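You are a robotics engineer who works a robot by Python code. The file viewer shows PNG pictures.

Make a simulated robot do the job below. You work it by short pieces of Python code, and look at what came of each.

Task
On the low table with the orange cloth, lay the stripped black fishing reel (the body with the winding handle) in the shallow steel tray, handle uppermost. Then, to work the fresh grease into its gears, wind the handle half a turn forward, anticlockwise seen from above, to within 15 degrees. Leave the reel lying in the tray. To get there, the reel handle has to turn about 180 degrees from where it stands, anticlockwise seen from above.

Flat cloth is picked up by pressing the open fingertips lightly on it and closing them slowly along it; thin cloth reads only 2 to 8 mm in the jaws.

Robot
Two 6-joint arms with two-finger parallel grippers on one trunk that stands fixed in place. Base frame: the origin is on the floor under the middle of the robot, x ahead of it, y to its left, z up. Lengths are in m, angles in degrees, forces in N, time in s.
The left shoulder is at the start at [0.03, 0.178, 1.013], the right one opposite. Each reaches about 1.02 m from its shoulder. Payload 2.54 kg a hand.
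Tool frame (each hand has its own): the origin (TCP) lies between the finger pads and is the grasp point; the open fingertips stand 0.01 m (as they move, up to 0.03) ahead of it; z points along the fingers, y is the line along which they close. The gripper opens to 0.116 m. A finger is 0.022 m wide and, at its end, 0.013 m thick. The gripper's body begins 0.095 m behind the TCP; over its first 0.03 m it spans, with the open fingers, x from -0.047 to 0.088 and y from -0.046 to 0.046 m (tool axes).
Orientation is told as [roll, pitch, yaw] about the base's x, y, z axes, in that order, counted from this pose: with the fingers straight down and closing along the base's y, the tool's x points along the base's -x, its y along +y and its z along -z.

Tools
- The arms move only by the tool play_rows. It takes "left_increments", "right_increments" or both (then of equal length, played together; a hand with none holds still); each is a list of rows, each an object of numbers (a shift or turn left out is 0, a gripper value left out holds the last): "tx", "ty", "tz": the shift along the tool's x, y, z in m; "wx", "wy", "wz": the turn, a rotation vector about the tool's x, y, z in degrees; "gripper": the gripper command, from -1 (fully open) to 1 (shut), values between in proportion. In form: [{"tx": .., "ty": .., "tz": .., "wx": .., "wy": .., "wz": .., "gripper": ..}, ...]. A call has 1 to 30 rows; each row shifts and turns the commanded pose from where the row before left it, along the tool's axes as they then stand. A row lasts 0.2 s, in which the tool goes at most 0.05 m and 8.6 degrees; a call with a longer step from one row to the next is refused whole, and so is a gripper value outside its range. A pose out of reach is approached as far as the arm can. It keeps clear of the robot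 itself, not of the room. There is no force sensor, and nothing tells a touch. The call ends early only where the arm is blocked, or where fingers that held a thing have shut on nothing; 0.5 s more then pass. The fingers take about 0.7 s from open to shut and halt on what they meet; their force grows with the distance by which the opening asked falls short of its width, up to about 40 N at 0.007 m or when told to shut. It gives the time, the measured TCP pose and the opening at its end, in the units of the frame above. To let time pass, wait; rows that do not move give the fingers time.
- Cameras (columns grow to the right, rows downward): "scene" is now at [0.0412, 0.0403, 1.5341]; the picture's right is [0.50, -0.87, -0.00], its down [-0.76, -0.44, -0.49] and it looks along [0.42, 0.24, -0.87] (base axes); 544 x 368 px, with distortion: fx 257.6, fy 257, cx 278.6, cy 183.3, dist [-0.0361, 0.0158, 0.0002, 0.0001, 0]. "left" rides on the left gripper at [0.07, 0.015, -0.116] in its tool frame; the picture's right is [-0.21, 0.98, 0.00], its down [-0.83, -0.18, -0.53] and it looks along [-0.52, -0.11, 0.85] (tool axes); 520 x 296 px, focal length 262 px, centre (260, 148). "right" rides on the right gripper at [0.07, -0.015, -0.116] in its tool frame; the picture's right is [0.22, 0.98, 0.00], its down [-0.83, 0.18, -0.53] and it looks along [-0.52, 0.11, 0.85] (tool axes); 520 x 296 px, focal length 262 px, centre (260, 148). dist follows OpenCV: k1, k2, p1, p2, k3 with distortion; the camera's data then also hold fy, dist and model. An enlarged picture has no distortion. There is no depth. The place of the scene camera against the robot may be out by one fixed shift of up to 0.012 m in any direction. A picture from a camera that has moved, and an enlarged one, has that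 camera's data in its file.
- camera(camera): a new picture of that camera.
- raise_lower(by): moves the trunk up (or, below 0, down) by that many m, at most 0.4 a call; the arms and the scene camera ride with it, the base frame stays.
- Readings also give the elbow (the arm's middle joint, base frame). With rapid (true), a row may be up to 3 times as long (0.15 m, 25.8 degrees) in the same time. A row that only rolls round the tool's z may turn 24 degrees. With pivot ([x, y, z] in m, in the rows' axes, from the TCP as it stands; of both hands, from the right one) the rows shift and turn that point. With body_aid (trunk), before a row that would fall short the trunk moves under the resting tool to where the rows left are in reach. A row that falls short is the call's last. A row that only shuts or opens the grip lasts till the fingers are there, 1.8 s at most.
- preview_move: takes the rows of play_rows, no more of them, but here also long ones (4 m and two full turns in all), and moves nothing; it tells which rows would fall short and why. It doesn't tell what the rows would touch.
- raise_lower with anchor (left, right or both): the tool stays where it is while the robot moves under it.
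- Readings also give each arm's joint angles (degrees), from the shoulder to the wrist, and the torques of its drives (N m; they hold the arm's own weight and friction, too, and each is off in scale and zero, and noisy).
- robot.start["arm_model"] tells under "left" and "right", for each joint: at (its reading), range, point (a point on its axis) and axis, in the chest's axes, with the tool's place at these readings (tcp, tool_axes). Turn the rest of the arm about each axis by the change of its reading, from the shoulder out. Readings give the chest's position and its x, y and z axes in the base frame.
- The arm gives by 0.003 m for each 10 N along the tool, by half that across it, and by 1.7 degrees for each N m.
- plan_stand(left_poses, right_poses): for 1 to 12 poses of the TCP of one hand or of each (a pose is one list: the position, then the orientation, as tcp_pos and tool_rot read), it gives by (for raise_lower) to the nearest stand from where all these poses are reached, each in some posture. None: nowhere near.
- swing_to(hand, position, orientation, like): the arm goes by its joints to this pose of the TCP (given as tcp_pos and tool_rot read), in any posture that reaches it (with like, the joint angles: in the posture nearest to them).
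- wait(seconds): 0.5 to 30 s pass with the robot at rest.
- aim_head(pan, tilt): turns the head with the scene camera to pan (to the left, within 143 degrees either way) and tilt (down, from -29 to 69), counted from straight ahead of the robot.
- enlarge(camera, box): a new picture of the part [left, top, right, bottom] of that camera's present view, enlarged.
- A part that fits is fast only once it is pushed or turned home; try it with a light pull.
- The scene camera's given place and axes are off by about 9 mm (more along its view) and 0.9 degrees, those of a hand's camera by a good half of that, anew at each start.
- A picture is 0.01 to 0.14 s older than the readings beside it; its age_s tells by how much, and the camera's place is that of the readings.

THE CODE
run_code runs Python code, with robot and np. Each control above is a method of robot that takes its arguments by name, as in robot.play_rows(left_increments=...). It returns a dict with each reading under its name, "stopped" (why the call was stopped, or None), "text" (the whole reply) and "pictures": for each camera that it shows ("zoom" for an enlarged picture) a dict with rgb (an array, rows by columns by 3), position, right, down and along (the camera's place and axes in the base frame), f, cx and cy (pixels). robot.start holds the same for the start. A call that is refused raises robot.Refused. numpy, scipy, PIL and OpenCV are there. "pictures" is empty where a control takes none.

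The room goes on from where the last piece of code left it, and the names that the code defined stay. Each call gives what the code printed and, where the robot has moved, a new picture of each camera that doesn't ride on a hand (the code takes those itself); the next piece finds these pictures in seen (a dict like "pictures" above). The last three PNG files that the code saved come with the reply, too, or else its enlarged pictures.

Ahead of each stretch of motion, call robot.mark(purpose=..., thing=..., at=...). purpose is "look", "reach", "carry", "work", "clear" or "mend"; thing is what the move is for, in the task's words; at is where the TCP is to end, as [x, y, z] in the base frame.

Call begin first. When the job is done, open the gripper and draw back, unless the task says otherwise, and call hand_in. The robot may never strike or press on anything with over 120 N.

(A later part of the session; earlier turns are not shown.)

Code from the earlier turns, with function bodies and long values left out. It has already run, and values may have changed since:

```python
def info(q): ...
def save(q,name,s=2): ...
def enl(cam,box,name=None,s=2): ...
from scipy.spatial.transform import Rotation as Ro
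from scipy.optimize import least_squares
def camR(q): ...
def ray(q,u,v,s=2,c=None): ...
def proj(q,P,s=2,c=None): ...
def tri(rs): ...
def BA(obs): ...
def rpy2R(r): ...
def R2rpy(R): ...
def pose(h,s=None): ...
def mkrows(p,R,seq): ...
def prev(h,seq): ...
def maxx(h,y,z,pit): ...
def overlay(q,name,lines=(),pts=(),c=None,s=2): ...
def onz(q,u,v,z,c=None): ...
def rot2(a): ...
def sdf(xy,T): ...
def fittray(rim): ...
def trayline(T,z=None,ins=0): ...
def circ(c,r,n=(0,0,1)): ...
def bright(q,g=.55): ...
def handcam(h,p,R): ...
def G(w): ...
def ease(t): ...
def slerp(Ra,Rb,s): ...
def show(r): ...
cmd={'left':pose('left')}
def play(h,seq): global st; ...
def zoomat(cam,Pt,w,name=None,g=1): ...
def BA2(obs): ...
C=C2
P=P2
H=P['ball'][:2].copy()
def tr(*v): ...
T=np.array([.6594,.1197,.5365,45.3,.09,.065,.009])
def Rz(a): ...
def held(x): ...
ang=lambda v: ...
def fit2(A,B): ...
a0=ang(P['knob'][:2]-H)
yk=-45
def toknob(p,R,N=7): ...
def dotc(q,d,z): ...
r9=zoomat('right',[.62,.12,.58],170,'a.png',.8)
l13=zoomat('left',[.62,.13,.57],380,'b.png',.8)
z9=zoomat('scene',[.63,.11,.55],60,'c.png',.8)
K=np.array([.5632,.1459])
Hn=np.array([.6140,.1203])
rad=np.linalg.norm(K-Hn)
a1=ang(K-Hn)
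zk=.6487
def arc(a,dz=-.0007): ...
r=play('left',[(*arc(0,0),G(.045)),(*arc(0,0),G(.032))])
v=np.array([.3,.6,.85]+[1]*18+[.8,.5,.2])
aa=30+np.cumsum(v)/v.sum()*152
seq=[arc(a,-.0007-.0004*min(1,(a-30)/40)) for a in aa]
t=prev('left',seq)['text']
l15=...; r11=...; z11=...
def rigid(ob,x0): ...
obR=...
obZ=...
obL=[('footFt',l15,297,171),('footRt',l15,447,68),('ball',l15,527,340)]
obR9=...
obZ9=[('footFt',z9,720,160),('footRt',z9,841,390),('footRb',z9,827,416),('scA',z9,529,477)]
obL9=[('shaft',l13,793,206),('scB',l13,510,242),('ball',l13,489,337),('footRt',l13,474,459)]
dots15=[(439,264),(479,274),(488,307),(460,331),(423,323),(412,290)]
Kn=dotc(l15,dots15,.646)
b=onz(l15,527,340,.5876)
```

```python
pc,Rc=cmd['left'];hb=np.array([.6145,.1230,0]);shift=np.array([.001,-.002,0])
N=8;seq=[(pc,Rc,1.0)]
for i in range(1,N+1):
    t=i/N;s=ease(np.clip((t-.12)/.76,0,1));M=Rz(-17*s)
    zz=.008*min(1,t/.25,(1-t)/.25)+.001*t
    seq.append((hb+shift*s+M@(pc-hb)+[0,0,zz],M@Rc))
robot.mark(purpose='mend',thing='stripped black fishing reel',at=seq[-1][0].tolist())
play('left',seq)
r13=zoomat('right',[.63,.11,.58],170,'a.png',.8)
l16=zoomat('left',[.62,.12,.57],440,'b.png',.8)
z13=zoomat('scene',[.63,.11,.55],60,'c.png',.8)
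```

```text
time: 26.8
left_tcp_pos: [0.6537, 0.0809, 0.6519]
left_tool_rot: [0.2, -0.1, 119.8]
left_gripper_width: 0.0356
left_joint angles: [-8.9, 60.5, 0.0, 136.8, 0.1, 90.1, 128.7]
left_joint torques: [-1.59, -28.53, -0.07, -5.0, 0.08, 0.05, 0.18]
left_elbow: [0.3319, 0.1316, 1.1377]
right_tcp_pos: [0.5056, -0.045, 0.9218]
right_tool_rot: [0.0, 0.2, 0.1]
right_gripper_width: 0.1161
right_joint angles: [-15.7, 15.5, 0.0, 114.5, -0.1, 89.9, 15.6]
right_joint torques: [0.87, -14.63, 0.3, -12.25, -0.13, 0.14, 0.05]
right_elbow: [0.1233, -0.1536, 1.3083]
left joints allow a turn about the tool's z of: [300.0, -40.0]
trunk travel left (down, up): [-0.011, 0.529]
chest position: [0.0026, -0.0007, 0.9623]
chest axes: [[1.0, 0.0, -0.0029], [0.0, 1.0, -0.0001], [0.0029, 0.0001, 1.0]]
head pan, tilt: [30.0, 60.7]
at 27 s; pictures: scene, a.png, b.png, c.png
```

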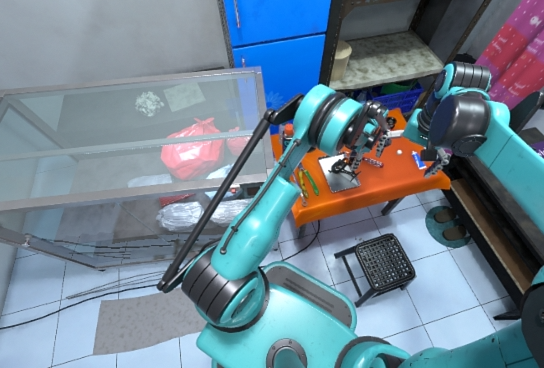

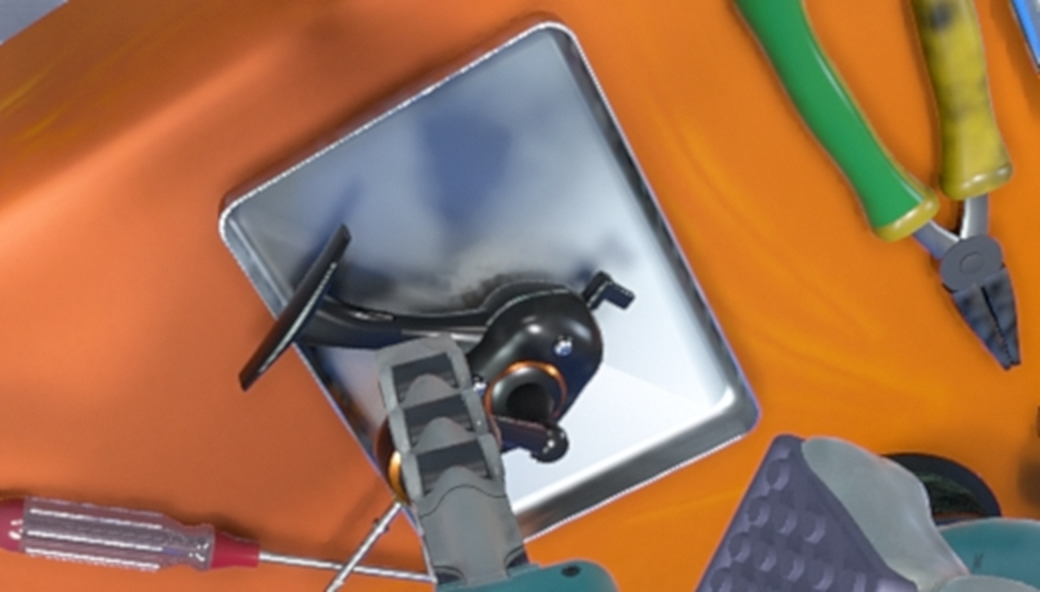

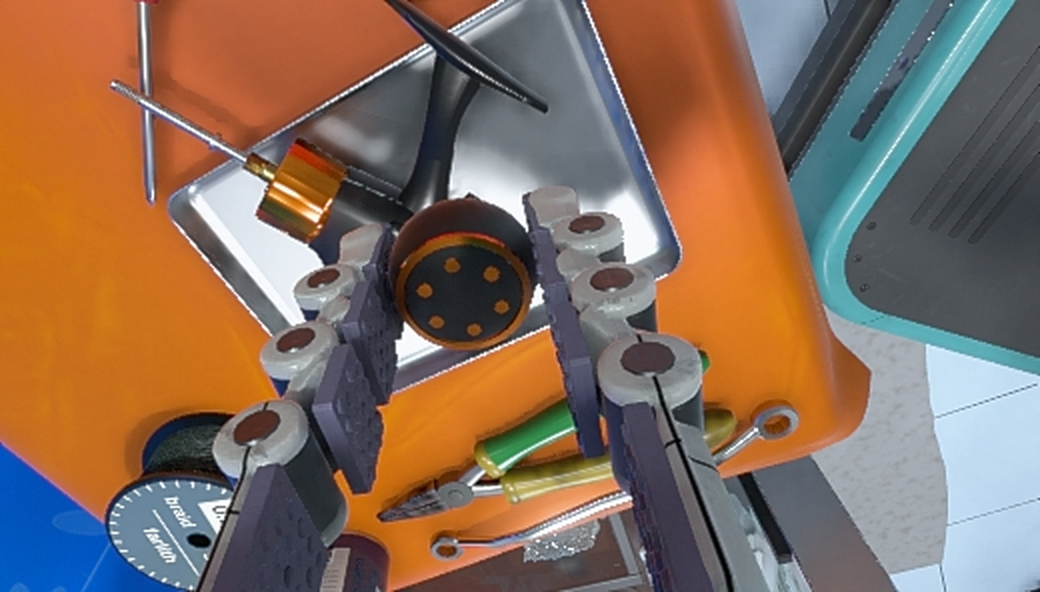

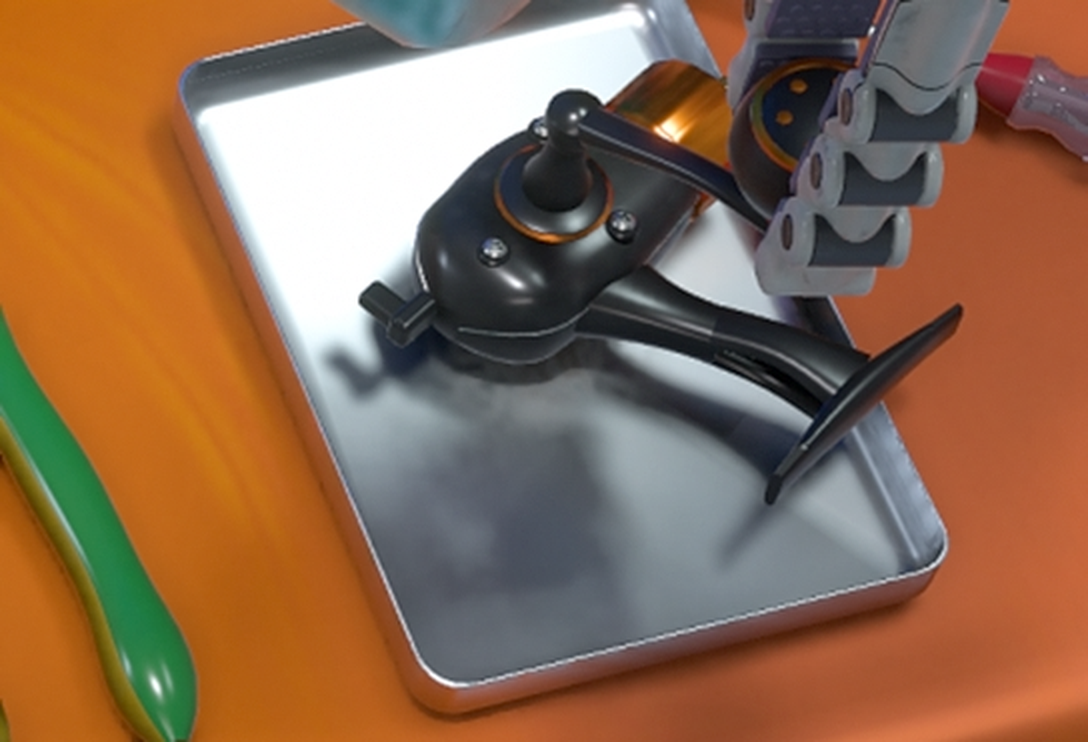

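```python
obR=[('footRb',r13,341,224),('footRt',r13,351,238),('footFb',r13,238,378),('footFt',r13,245,391),('scA',r13,563,347),('scC',r13,479,385),('collar',r13,380,526),('ball',r13,548,442)]
obZ=[('footFt',z13,961,305),('footRt',z13,773,478),('footRb',z13,768,503),('scA',z13,493,250),('scC',z13,622,224),('ball',z13,574,115)]
obL=[('shaft',l16,111,86),('collar',l16,215,141),('footRt',l16,547,105)]
for nm,ob in (('right',obR),('all',obR+obZ+obL)):
    x,e=rigid(ob,[.66,.12,.545,0,0,-70]);print(nm,x,e)
def bodyT(x):
    M=Ro.from_euler('zxy',[x[5],x[3],x[4]],degrees=True).as_matrix();return (lambda v:x[:3]+M@(np.asarray(v)-np.r_[H,.5365])),M
f,M=bodyT(x);print('axis',M[:,2],'tilt',np.degrees(np.arccos(M[2,2])),ang(M[:,2]))
for k in ('shaft','collar','footFb','footRb','footFt','footRt','lever','ball'): print(k,f(P[k]),round(float(sdf(f(P[k])[:2],T)),4))
p,R=pose('left')
dots16=[(451,266),(491,275),(501,307),(474,330),(436,323),(424,291)]
for z in (.645,.648,.651): print(dotc(l16,dots16,z))
kk=M.T@(dotc(l16,dots16,.649)[0]-x[:3]);print('knob in body',kk,ang(kk),np.hypot(*kk[:2]),'turn',(ang(kk)-a0)%360)
r14=zoomat('right',[.675,.075,.55],130,'a.png',.7)
l17=zoomat('left',[.685,.075,.545],280,'b.png',.7)
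z14=zoomat('scene',[.68,.09,.55],80,'c.png',.8)
```

```text
right [  0.6759   0.128    0.5446  -5.5184  -4.4457 -92.6484] 2.889001343442922
all [  0.6756   0.1285   0.5435  -3.6879  -3.7864 -91.6821] 3.0453565691668905
axis [-0.0659  0.0643  0.9958] tilt 5.283704879876115 135.6945429331647
shaft [0.7756 0.091  0.5526] 0.0378
collar [0.7401 0.1027 0.5496] 0.0043
footFb [0.6958 0.0367 0.5458] 0.0192
footRb [0.6331 0.0549 0.5387] -0.0254
footFt [0.6945 0.0356 0.5573] 0.0191
footRt [0.6322 0.0549 0.5513] -0.0248
lever [0.6408 0.1586 0.54  ] -0.0244
ball [0.6725 0.1315 0.5904] -0.064
(array([0.6539, 0.0836, 0.645 ]), np.float64(0.009201226884404272), -56.006507707068636)
(array([0.6544, 0.0819, 0.648 ]), np.float64(0.008977393588730663), -56.00650770706866)
(array([0.6549, 0.0801, 0.651 ]), np.float64(0.008753560293057058), -56.006507707068366)
knob in body [ 0.0544 -0.0124  0.1034] -12.875226795937447 0.055754990613813386 turn 168.23543343275222
at 27 s; pictures: a.png, b.png, c.png
```

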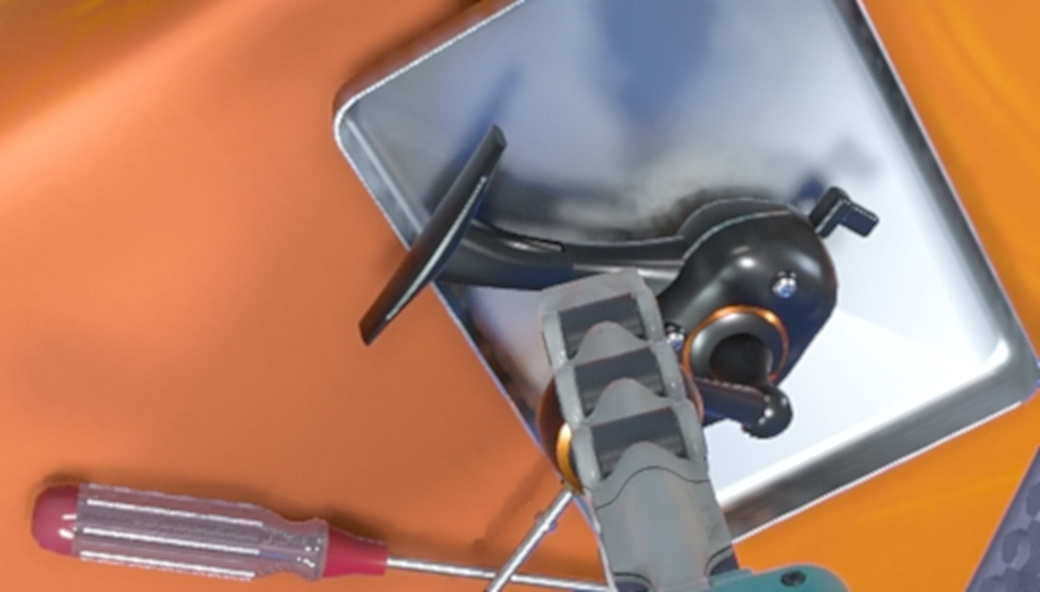

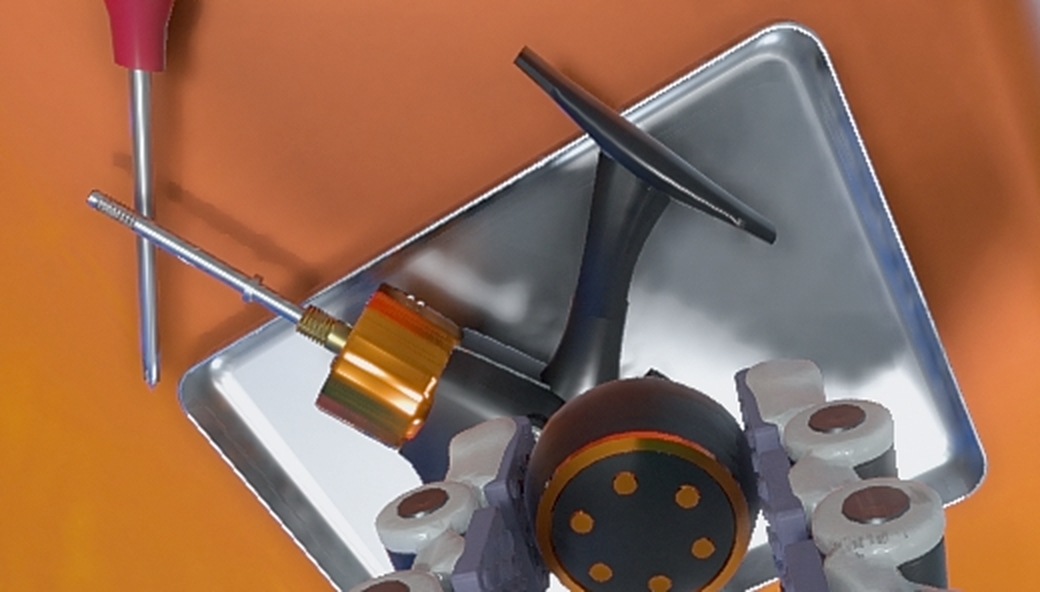

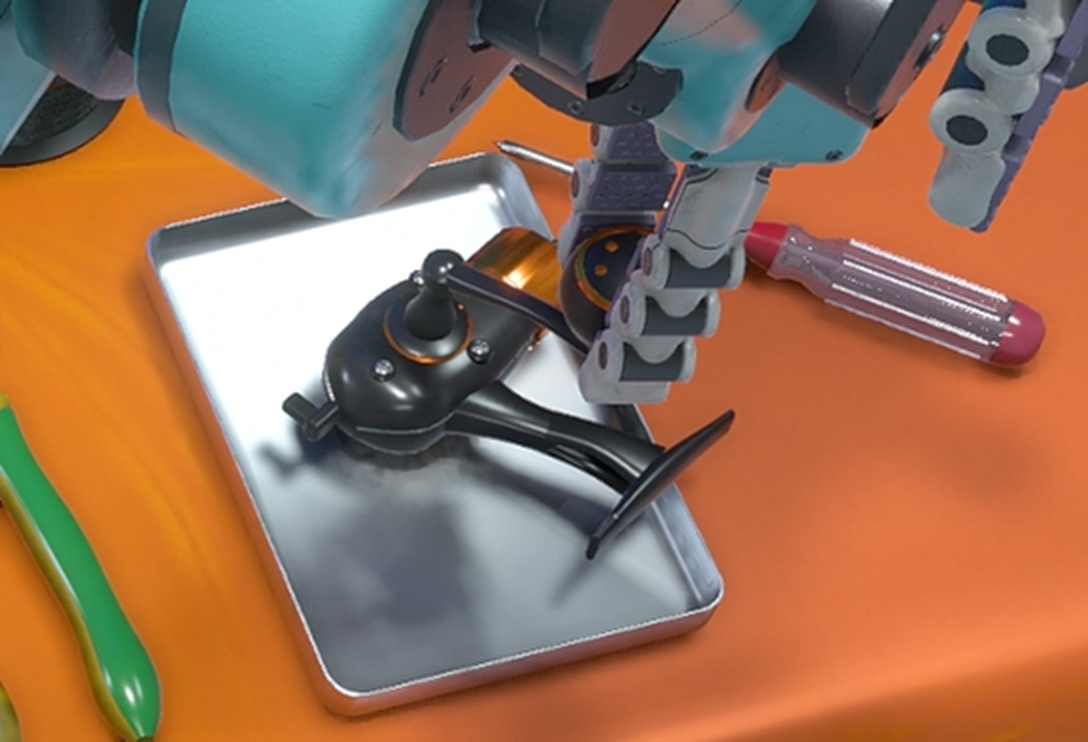

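```python
pc,Rc=cmd['left']
robot.mark(purpose='mend',thing='stripped black fishing reel',at=[.672,.132,.603])
play('left',[(pc-[0,0,.001],Rc,G(.04)),(pc-[0,0,.001],Rc,G(.062))])
r15=zoomat('right',[.67,.10,.57],170,'a.png',.8)
l18=zoomat('left',[.67,.10,.57],400,'b.png',.8)
z15=zoomat('scene',[.67,.10,.56],60,'c.png',.8)
```

```text
time: 28.2
left_tcp_pos: [0.655, 0.0786, 0.6473]
left_tool_rot: [0.2, -0.2, 119.8]
left_gripper_width: 0.0621
left_joint angles: [-9.1, 61.0, 0.0, 137.1, -0.1, 90.1, 128.8]
left_joint torques: [0.55, -29.48, 0.17, -6.23, 0.02, 0.01, 0.14]
left_elbow: [0.3354, 0.1293, 1.1351]
right_tcp_pos: [0.506, -0.0452, 0.9215]
right_tool_rot: [0.0, 0.2, 0.1]
right_gripper_width: 0.1161
right_joint angles: [-15.7, 15.5, 0.0, 114.5, -0.1, 89.9, 15.6]
right_joint torques: [-0.02, -15.29, -0.01, -12.39, -0.08, 0.12, 0.1]
right_elbow: [0.1202, -0.1497, 1.3059]
left joints allow a turn about the tool's z of: [300.0, -40.0]
trunk travel left (down, up): [-0.011, 0.529]
chest position: [0.0032, -0.0004, 0.9622]
chest axes: [[1.0, 0.0, -0.0034], [0.0, 1.0, 0.0], [0.0034, 0.0, 1.0]]
head pan, tilt: [30.0, 60.7]
at 28 s; pictures: scene, a.png, b.png, c.png
```

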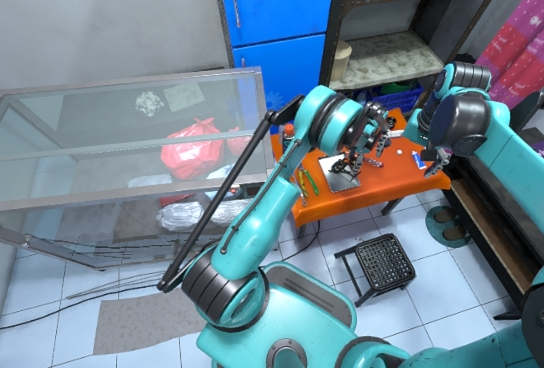

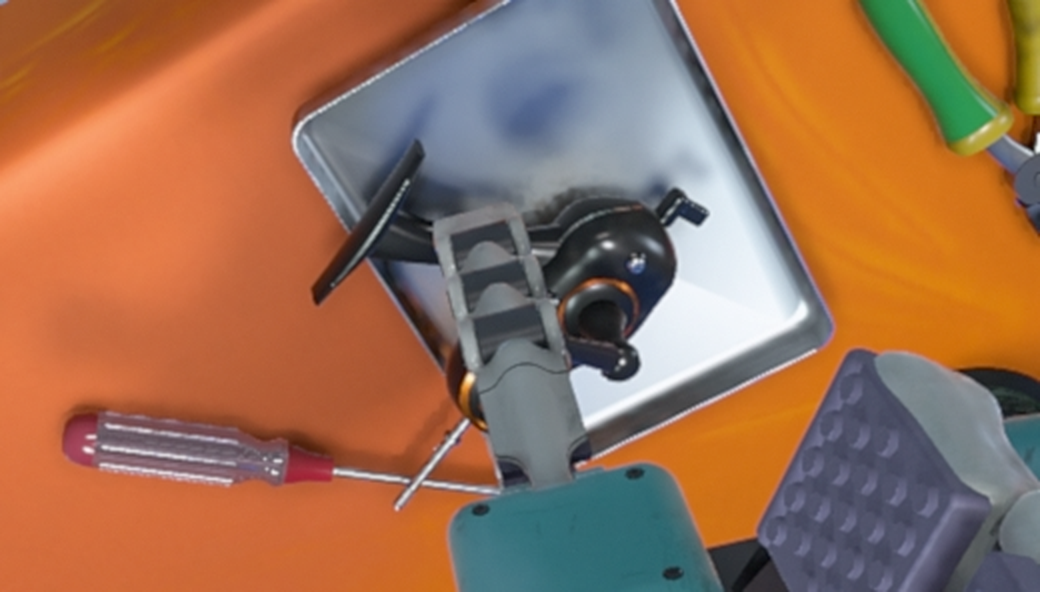

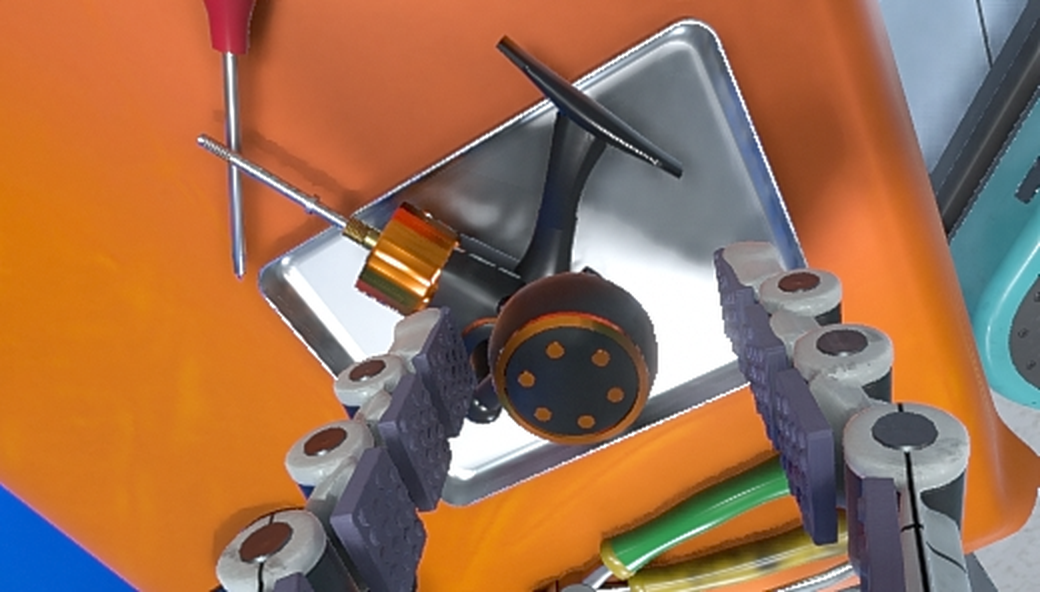

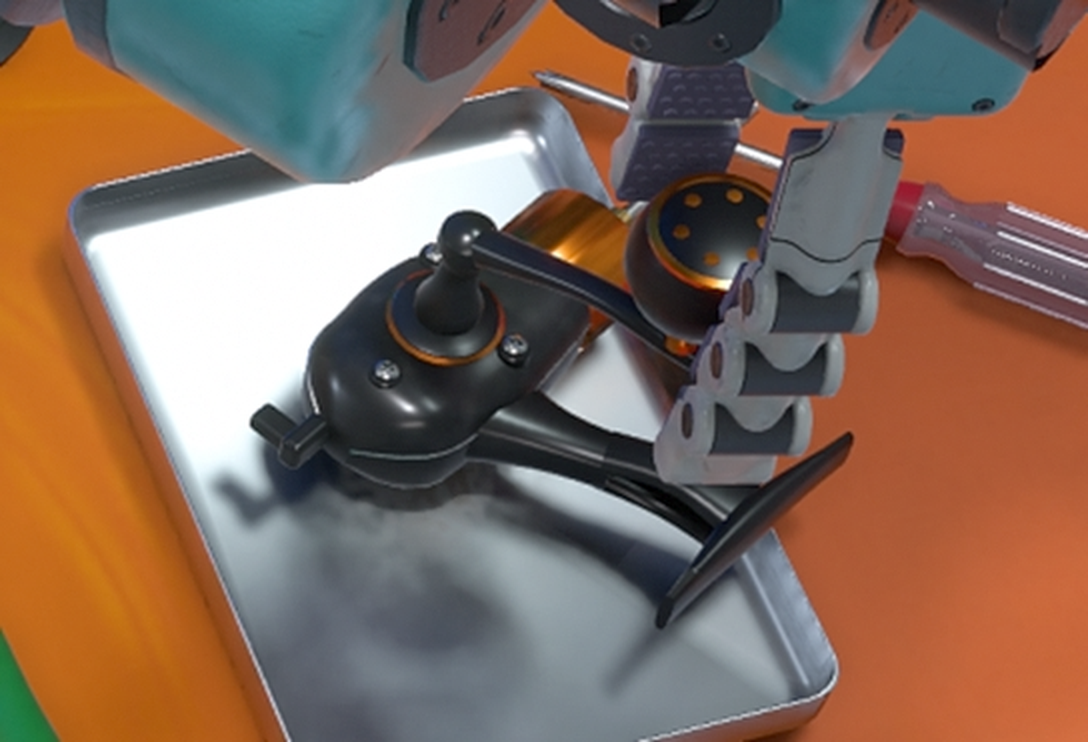

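```python
obR=[('footRb',r15,416,139),('footRt',r15,425,154),('footFb',r15,311,291),('footFt',r15,318,306),('scA',r15,636,264),('shaft',r15,397,508),('collar',r15,453,439),('ball',r15,620,361)]
obZ=[('footFt',z15,851,431),('footRt',z15,664,602),('footRb',z15,660,628),('scA',z15,386,372),('scC',z15,514,347),('ball',z15,466,237)]
obL=[('shaft',l18,198,139),('collar',l18,312,205),('footRt',l18,680,177),('footFt',l18,497,46),('footFb',l18,505,36),('ball',l18,484,404)]
for nm,ob in (('right',obR),('r+l',obR+obL),('all',obR+obZ+obL)):
    x,e=rigid(ob,[.66,.12,.545,0,0,-90]);f,M=bodyT(x);print(nm,x,e,f(P['ball']))
dots18=[(554,351),(600,358),(615,395),(586,422),(543,415),(526,380)]
for z in (.646,.649): print(dotc(l18,dots18,z))
Kn,e=tr((l18,571,388),(z15,723,228));print('knob',Kn,e)
Bn,e=tr((l18,484,404),(r15,620,361),(z15,466,237));print('ball',Bn,e,onz(l18,484,404,.589))
Kn=dotc(l18,dots18,.648)[0]
kk=M.T@(Kn-x[:3]);print('knob in body',kk,ang(kk),np.hypot(*kk[:2]),'turn',(ang(kk)-a0)%360)
ax=M[:,2];print(ax,np.degrees(np.arccos(ax[2])))
print('tray',[np.round(sdf(onz(l18,u,v,T[2])[:2],T),4) for u,v in ((275,260),(480,137),(665,27),(722,42),(790,225),(262,295),(320,372),(480,502),(700,405))])
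```

```text
right [  0.6769   0.1283   0.5439  -4.6884  -2.8369 -92.7607] 2.1963313589993363 [0.6746 0.1322 0.5908]
r+l [  0.676    0.1288   0.5436  -5.3193  -2.671  -92.6966] 3.556670299272607 [0.6738 0.1331 0.5905]
all [  0.6753   0.1283   0.5448  -4.2895  -2.3184 -92.2899] 3.521894881336324 [0.6734 0.1318 0.5918]
(array([0.6571, 0.084 , 0.646 ]), np.float64(0.009206347765963288), -52.81175651984476)
(array([0.6576, 0.0821, 0.649 ]), np.float64(0.008972331840172295), -52.811756519844735)
knob [0.6581 0.0787 0.654 ] [0.0004, 0.0004]
ball [0.6728 0.1305 0.5933] [0.0007, 0.0005, 0.0004] [0.6723 0.1328 0.589 ]
knob in body [ 0.0537 -0.0115  0.1001] -12.075264052526025 0.05492824088226356 turn 169.03539617616363
[-0.0403  0.0748  0.9964] 4.874874745668036
tray [np.float64(-0.0048), np.float64(-0.0038), np.float64(-0.0034), np.float64(0.0006), np.float64(-0.0003), np.float64(-0.0011), np.float64(0.0018), np.float64(0.0045), np.float64(0.0029)]
at 28 s; pictures: none, as the robot has not moved
```

```python
ax=np.array([-.042,.08,.996]);ax/=np.linalg.norm(ax);Bn=np.array([.6733,.1308,.5918]);Kn=np.array([.6579,.0805,.651])
xt=Kn-Bn;xt-=ax*(xt@ax);xt/=np.linalg.norm(xt);Rp=np.array([xt,np.cross(-ax,xt),-ax]).T;print(R2rpy(Rp))
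pp=Bn+.0122*ax+.001*xt
cmd['left']=pose('left');p,R=cmd['left']
k0=R.T@(Kn-p);k1=Rp.T@(Kn-pp);print(k0,k1)
N=10;seq=[]
for i in range(1,N+1):
    t=i/N;Ri=slerp(R,Rp,ease(min(1,t/.8)));s=ease(t);sz=ease(np.clip((t-.35)/.65,0,1))
    kv=k0+(k1-k0)*[s,s,sz];pi=Kn-Ri@kv
    seq.append((pi,Ri,G(.062 if t<.85 else .04)));print(np.round(Ri.T@(Bn-pi),3),end=' ')
t=prev('left',seq)['text'];print(t)
if 'every row' in t:
    play('left',seq)
    r16=zoomat('right',[.67,.11,.57],150,'a.png',.8)
    l19=zoomat('left',[.68,.12,.57],460,'b.png',.8)
    z16=zoomat('scene',[.67,.11,.56],60,'c.png',.8)
```

```text
[-3.4064  3.9094 76.5768]
[-0.0002 -0.0034 -0.0037] [ 0.0554 -0.     -0.0434]
[-0.036 -0.041  0.055] [-0.035 -0.037  0.055] [-0.034 -0.031  0.055] [-0.03  -0.023  0.053] [-0.026 -0.015  0.048] [-0.019 -0.008  0.04 ] [-0.013 -0.003  0.03 ] [-0.007 -0.     0.021] [-0.003 -0.     0.015] [-0.001 -0.     0.012] every row is in reach
time: 30.5
left_tcp_pos: [0.6731, 0.1316, 0.6037]
left_tool_rot: [-3.5, 4.0, 76.3]
left_gripper_width: 0.0399
left_joint angles: [-2.4, 66.5, 0.0, 140.9, 4.6, 87.1, 78.7]
left_joint torques: [0.45, -30.55, 0.2, -5.94, 0.1, -0.12, 0.2]
left_elbow: [0.3557, 0.1635, 1.1056]
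right_tcp_pos: [0.506, -0.0449, 0.9215]
right_tool_rot: [0.0, 0.2, 0.1]
right_gripper_width: 0.1161
right_joint angles: [-15.7, 15.4, 0.0, 114.5, -0.1, 89.9, 15.6]
right_joint torques: [0.32, -14.71, 0.22, -12.31, -0.06, 0.16, 0.04]
right_elbow: [0.1204, -0.1551, 1.3057]
left joints allow a turn about the tool's z of: [250.0, -90.0]
trunk travel left (down, up): [-0.011, 0.529]
chest position: [0.0033, -0.0001, 0.9622]
chest axes: [[1.0, 0.0, -0.0034], [0.0, 1.0, -0.0003], [0.0034, 0.0003, 1.0]]
head pan, tilt: [30.0, 60.7]
at 31 s; pictures: scene, a.png, b.png, c.png
```

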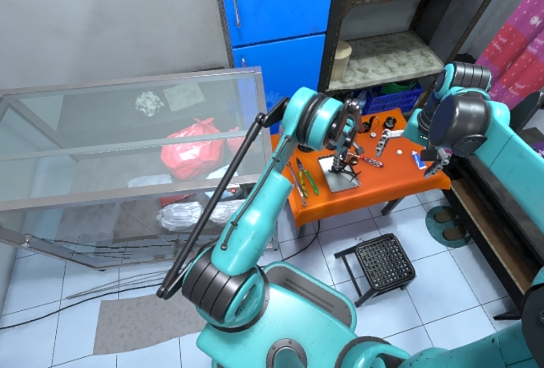

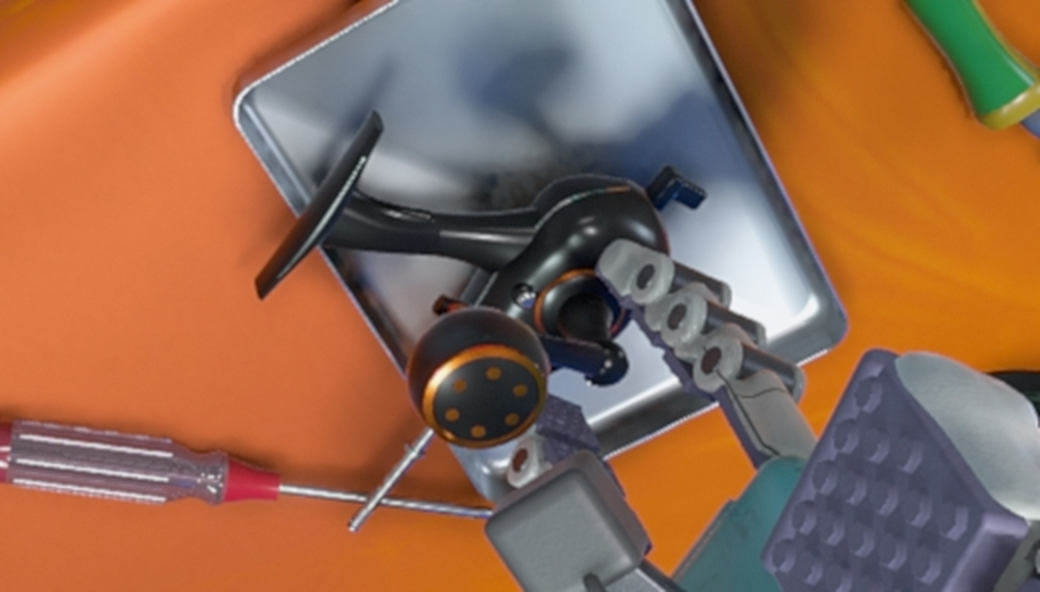

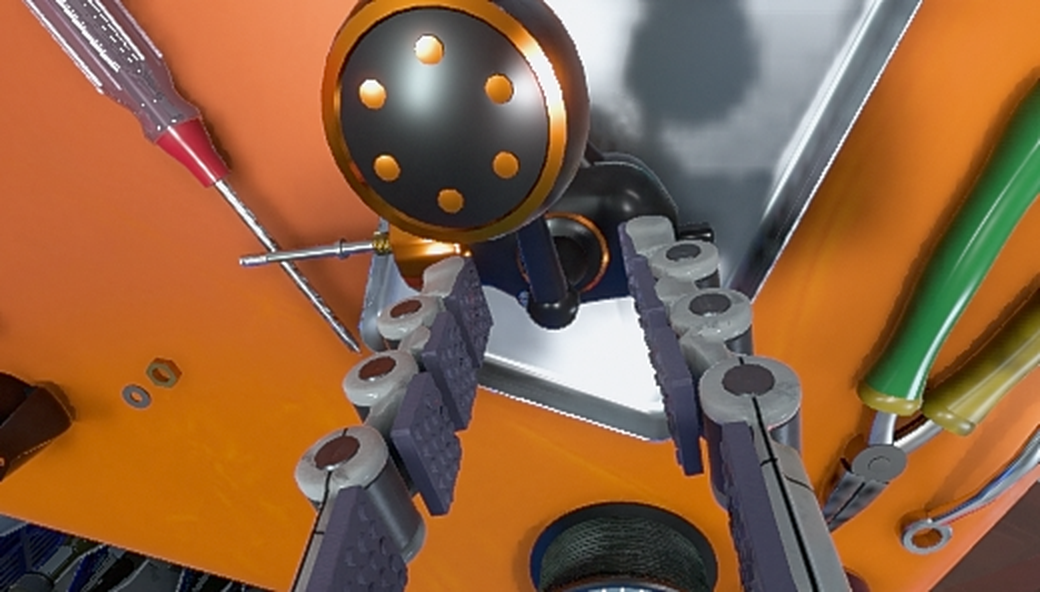

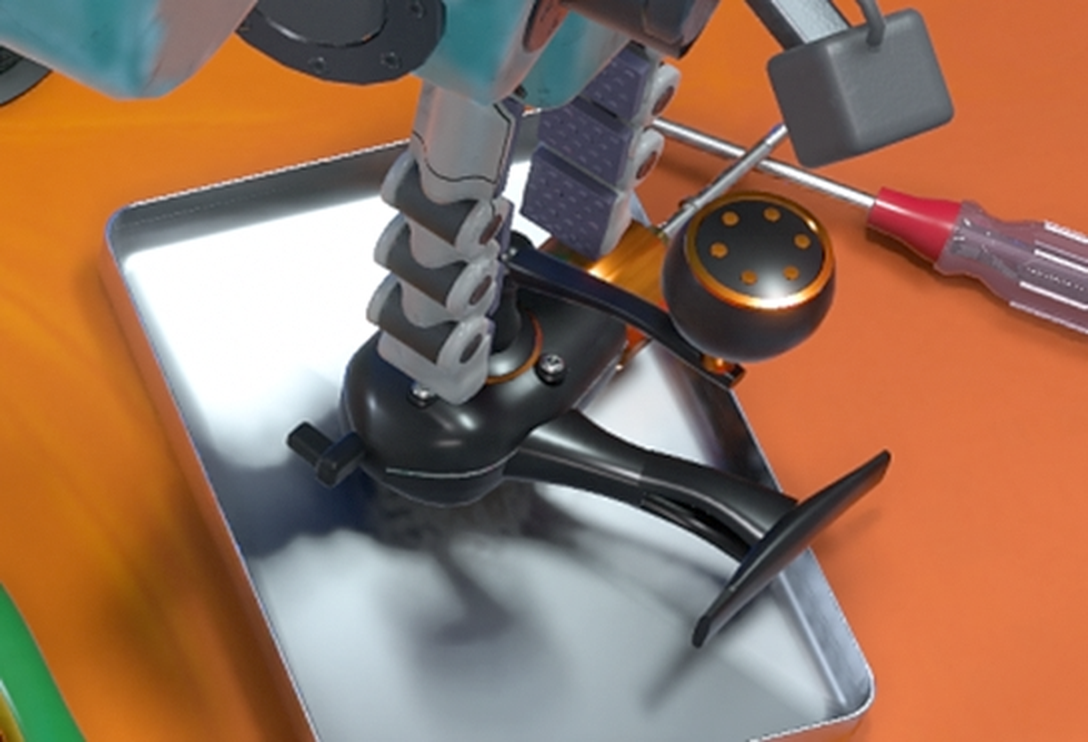

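```python
p,R=pose('left')
def rigid2(ob,x0):
    h0=np.r_[H,.5365]
    def pt(k,a): return Rz(a)@(P[k]-h0) if k in('knob','knobstem') else P[k]-h0
    def res(x):
        M=Ro.from_euler('zxy',[x[5],x[3],x[4]],degrees=True).as_matrix()
        return np.concatenate([proj(q,x[:3]+M@pt(k,x[6]),2,C[q['cam']])-[u,v] for k,q,u,v in ob])
    s=least_squares(res,x0,x_scale=[.01]*3+[5]*4);return s.x,np.std(s.fun)
obR=[('footRb',r16,373,110),('footRt',r16,384,128),('footFb',r16,254,283),('footFt',r16,262,300),('scC',r16,524,295),('shaft',r16,352,529),('collar',r16,415,451),('ball',r16,605,362),('knob',r16,486,402)]
obZ=[('footFt',z16,889,450),('footRt',z16,701,622),('footRb',z16,696,647),('scA',z16,423,391),('scC',z16,551,366),('knob',z16,761,246)]
obL=[('shaft',l19,240,262),('collar',l19,343,249),('ball',l19,553,302),('knob',l19,440,131),('scB',l19,527,299)]
for nm,ob in (('right',obR),('scene',obZ),('r+l',obR+obL),('all',obR+obZ+obL)):
    x,e=rigid2(ob,[.675,.128,.545,-4,-3,-92,168]);f,M=bodyT(x);print(nm,x,round(e,1),'ball in hand',R.T@(f(P['ball'])-p))
b,e=tr((l19,553,302),(r16,605,362));print(R.T@(b-p),e)
b,e=tr((l19,440,131),(r16,486,402),(z16,761,246));print(R.T@(b-p),e)
```

```text
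right [  0.6781   0.1291   0.5418  -3.7818  -3.287  -92.7351 172.735 ] 2.8 ball in hand [-0.0022 -0.0012  0.015 ]
scene [  0.6788   0.1285   0.5382  -2.7974  -2.1771 -91.2285 171.5662] 2.1 ball in hand [-0.0015 -0.0028  0.0186]
r+l [  0.6771   0.1295   0.5412  -3.8279  -2.3865 -91.8038 170.1614] 3.6 ball in hand [-0.0026 -0.0008  0.0155]
all [  0.6757   0.1286   0.543   -3.8707  -2.0481 -91.5863 170.0442] 3.8 ball in hand [-0.0013 -0.      0.0137]
[-0.0006 -0.      0.0118] [0.0002, 0.0002]
[ 0.0566 -0.0015 -0.0448] [0.002, 0.0003, 0.0018]
at 31 s; pictures: none, as the robot has not moved
```

```python
pc,Rc=cmd['left']
r=play('left',[(pc,Rc,G(.022)),(pc,Rc,1.0)])
pgm2,Rgm2=pose('left')
Rl=rpy2R([0,0,76.5+64]);hubT=np.array([.6140,.1205]);zl=.5883+.0122
pl=np.r_[hubT,zl]+.001*Rl[:,0]
N=15;seq=[]
for i in range(1,N+1):
    t=i/N;s=ease(np.clip((t-.15)/.75,0,1));sr=ease(np.clip((t-.16)/.84,0,1));sl=ease(np.clip((t-.05)/.3,0,1))
    Ri=Rz(64*sr)@slerp(Rc,rpy2R([0,0,76.5]),sl)
    pi=pc+(pl-pc)*s;pi[2]=pc[2]+(zl+.022-pc[2])*ease(min(1,t/.25))-.007*ease(np.clip((t-.75)/.25,0,1))
    seq.append((pi,Ri))
t=prev('left',seq)['text'];print(t)
if 'every row' in t and .009<r['left_gripper_width']<.016:
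    robot.mark(purpose='mend',thing='stripped black fishing reel',at=pl.tolist())
    play('left',seq)
r17=zoomat('right',[.64,.12,.57],180,'a.png',.8)
l20=robot.camera(camera='left')['pictures']['left'];l20['cam']='left';save(bright(l20,.8),'b.png')
z17=zoomat('scene',[.64,.12,.56],64,'c.png',.8)
```

```text
time: 31.5
left_tcp_pos: [0.6735, 0.1316, 0.604]
left_tool_rot: [-3.4, 3.9, 76.4]
left_gripper_width: 0.0124
left_joint angles: [-2.4, 66.6, 0.0, 140.6, 4.6, 87.3, 78.8]
left_joint torques: [-0.34, -30.43, 0.14, -5.21, 0.49, -0.03, 0.18]
left_elbow: [0.354, 0.1663, 1.1045]
right_tcp_pos: [0.5061, -0.0449, 0.9215]
right_tool_rot: [0.0, 0.2, 0.0]
right_gripper_width: 0.1161
right_joint angles: [-15.7, 15.5, 0.0, 114.5, -0.1, 89.9, 15.6]
right_joint torques: [0.08, -15.52, 0.85, -12.0, -0.05, 0.08, 0.07]
right_elbow: [0.1207, -0.1548, 1.3037]
left joints allow a turn about the tool's z of: [250.0, -90.0]
trunk travel left (down, up): [-0.011, 0.529]
chest position: [0.0033, -0.0001, 0.9622]
chest axes: [[1.0, 0.0, -0.0035], [0.0, 1.0, -0.0003], [0.0035, 0.0003, 1.0]]
head pan, tilt: [30.0, 60.7]
every row is in reach
time: 34.9
left_tcp_pos: [0.6155, 0.1204, 0.6147]
left_tool_rot: [-0.2, 0.0, 140.5]
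left_gripper_width: 0.0124
left_joint angles: [-5.6, 60.5, 0.0, 147.2, 0.0, 89.7, 146.1]
left_joint torques: [0.29, -28.57, 0.04, -5.27, 0.01, -0.09, 0.16]
left_elbow: [0.3379, 0.1516, 1.1404]
right_tcp_pos: [0.5061, -0.045, 0.9215]
right_tool_rot: [0.0, 0.2, 0.0]
right_gripper_width: 0.1161
right_joint angles: [-15.7, 15.5, 0.0, 114.5, -0.1, 89.9, 15.6]
right_joint torques: [1.18, -15.7, 0.67, -12.19, -0.11, 0.09, 0.05]
right_elbow: [0.1207, -0.1548, 1.3037]
left joints allow a turn about the tool's z of: [310.0, -20.0]
trunk travel left (down, up): [-0.011, 0.529]
chest position: [0.0033, -0.0002, 0.9622]
chest axes: [[1.0, 0.0, -0.0034], [0.0, 1.0, -0.0002], [0.0034, 0.0002, 1.0]]
head pan, tilt: [30.0, 60.7]
at 35 s; pictures: scene, a.png, b.png, c.png
```

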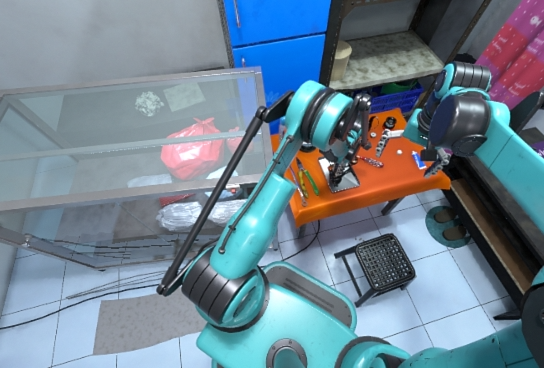

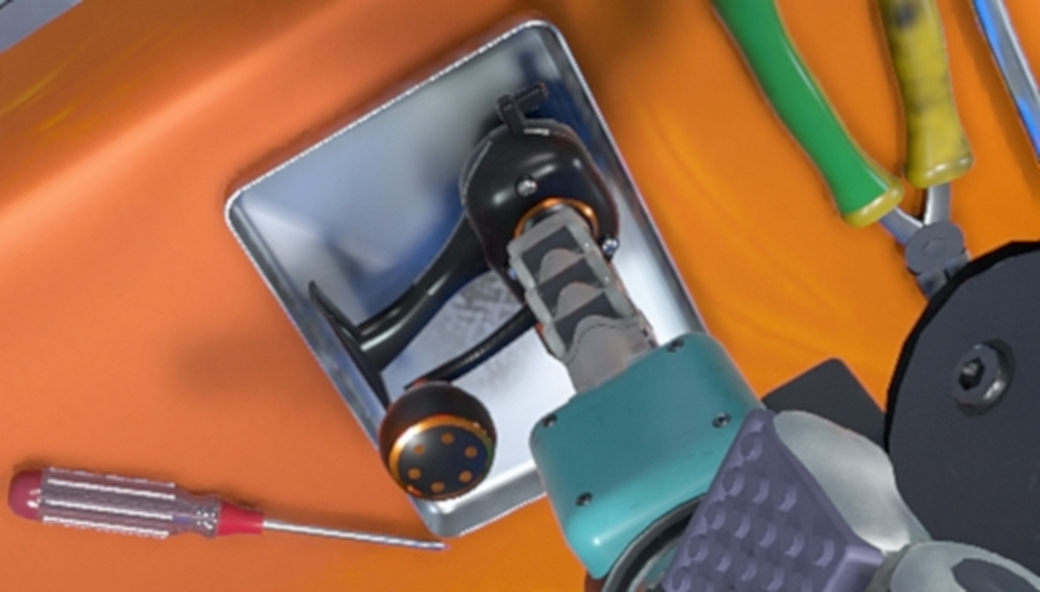

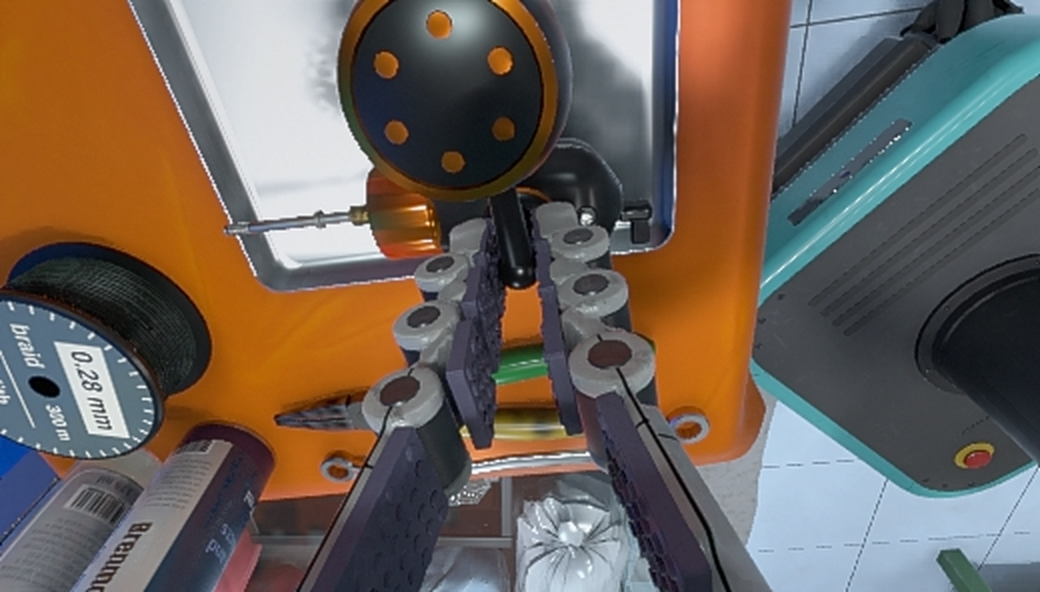

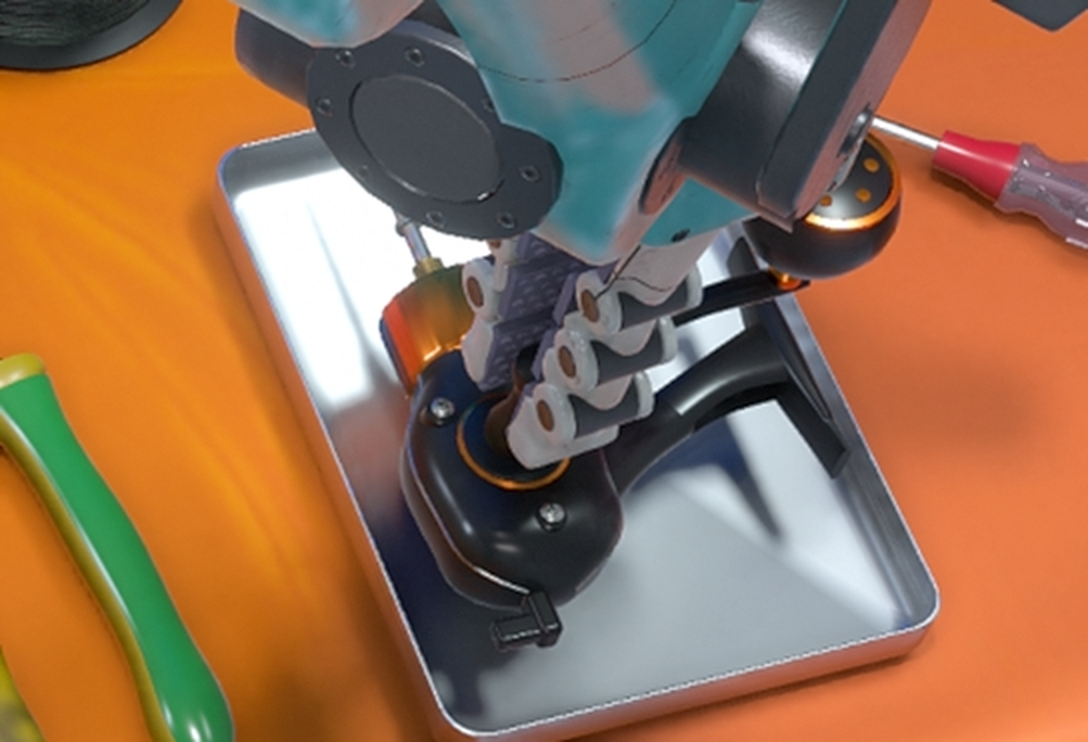

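```python
obR=[('footRb',r17,313,279),('footRt',r17,309,294),('scA',r17,527,186),('scB',r17,608,246),('knob',r17,443,463)]
obZ=[('footRt',z17,849,453),('footRb',z17,836,478),('scA',z17,551,515),('scB',z17,441,409)]
obL=[('shaft',l20,225,230),('collar',l20,320,219),('ball',l20,516,266),('knob',l20,447,99),('scA',l20,587,217)]
for nm,ob in (('r+l',obR+obL),('all',obR+obZ+obL)):
    x,e=rigid2(ob,[.615,.12,.555,0,0,-27,170]);f,M=bodyT(x);print(nm,x,round(e,1))
cl={k:round(float(sdf(f(P[k])[:2],T)),4) for k in ('shaft','footFt','footRt','lever')};print(cl)
if max(cl.values())<-.006:
    pc,Rc=cmd['left'];pd=pc+[-.0008,0,-.0155];N=4
    play('left',[(pc+(pd-pc)*ease(i/N),Rc) for i in range(1,N+1)])
    r18=zoomat('right',[.64,.12,.57],180,'a.png',.8)
    l21=robot.camera(camera='left')['pictures']['left'];l21['cam']='left';save(bright(l21,.8),'b.png')
    z18=zoomat('scene',[.64,.12,.56],64,'c.png',.8)
```

```text
r+l [  0.6152   0.1225   0.555    2.5987  -0.0592 -29.6266 170.0207] 2.0
all [  0.6149   0.1216   0.555    2.5434  -0.2533 -29.5446 170.9178] 2.6
{'shaft': -0.013, 'footFt': -0.014, 'footRt': -0.0145, 'lever': -0.0133}
time: 36.0
left_tcp_pos: [0.615, 0.1185, 0.6038]
left_tool_rot: [-0.2, 0.2, 140.2]
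left_gripper_width: 0.0124
left_joint angles: [-5.7, 62.1, 0.0, 148.2, 0.0, 89.6, 146.1]
left_joint torques: [1.86, -26.17, 0.34, -4.42, -0.11, -0.01, 0.15]
left_elbow: [0.3405, 0.1479, 1.1282]
right_tcp_pos: [0.5055, -0.0452, 0.9219]
right_tool_rot: [0.0, 0.2, 0.0]
right_gripper_width: 0.1161
right_joint angles: [-15.7, 15.5, 0.0, 114.5, -0.1, 89.9, 15.6]
right_joint torques: [0.9, -14.59, 0.52, -12.23, -0.08, 0.12, 0.08]
right_elbow: [0.121, -0.1505, 1.3063]
left joints allow a turn about the tool's z of: [310.0, -20.0]
trunk travel left (down, up): [-0.011, 0.529]
chest position: [0.0027, -0.0004, 0.9623]
chest axes: [[1.0, 0.0, -0.0027], [0.0, 1.0, 0.0], [0.0027, 0.0, 1.0]]
head pan, tilt: [30.0, 60.7]
at 36 s; pictures: scene, a.png, b.png, c.png
```

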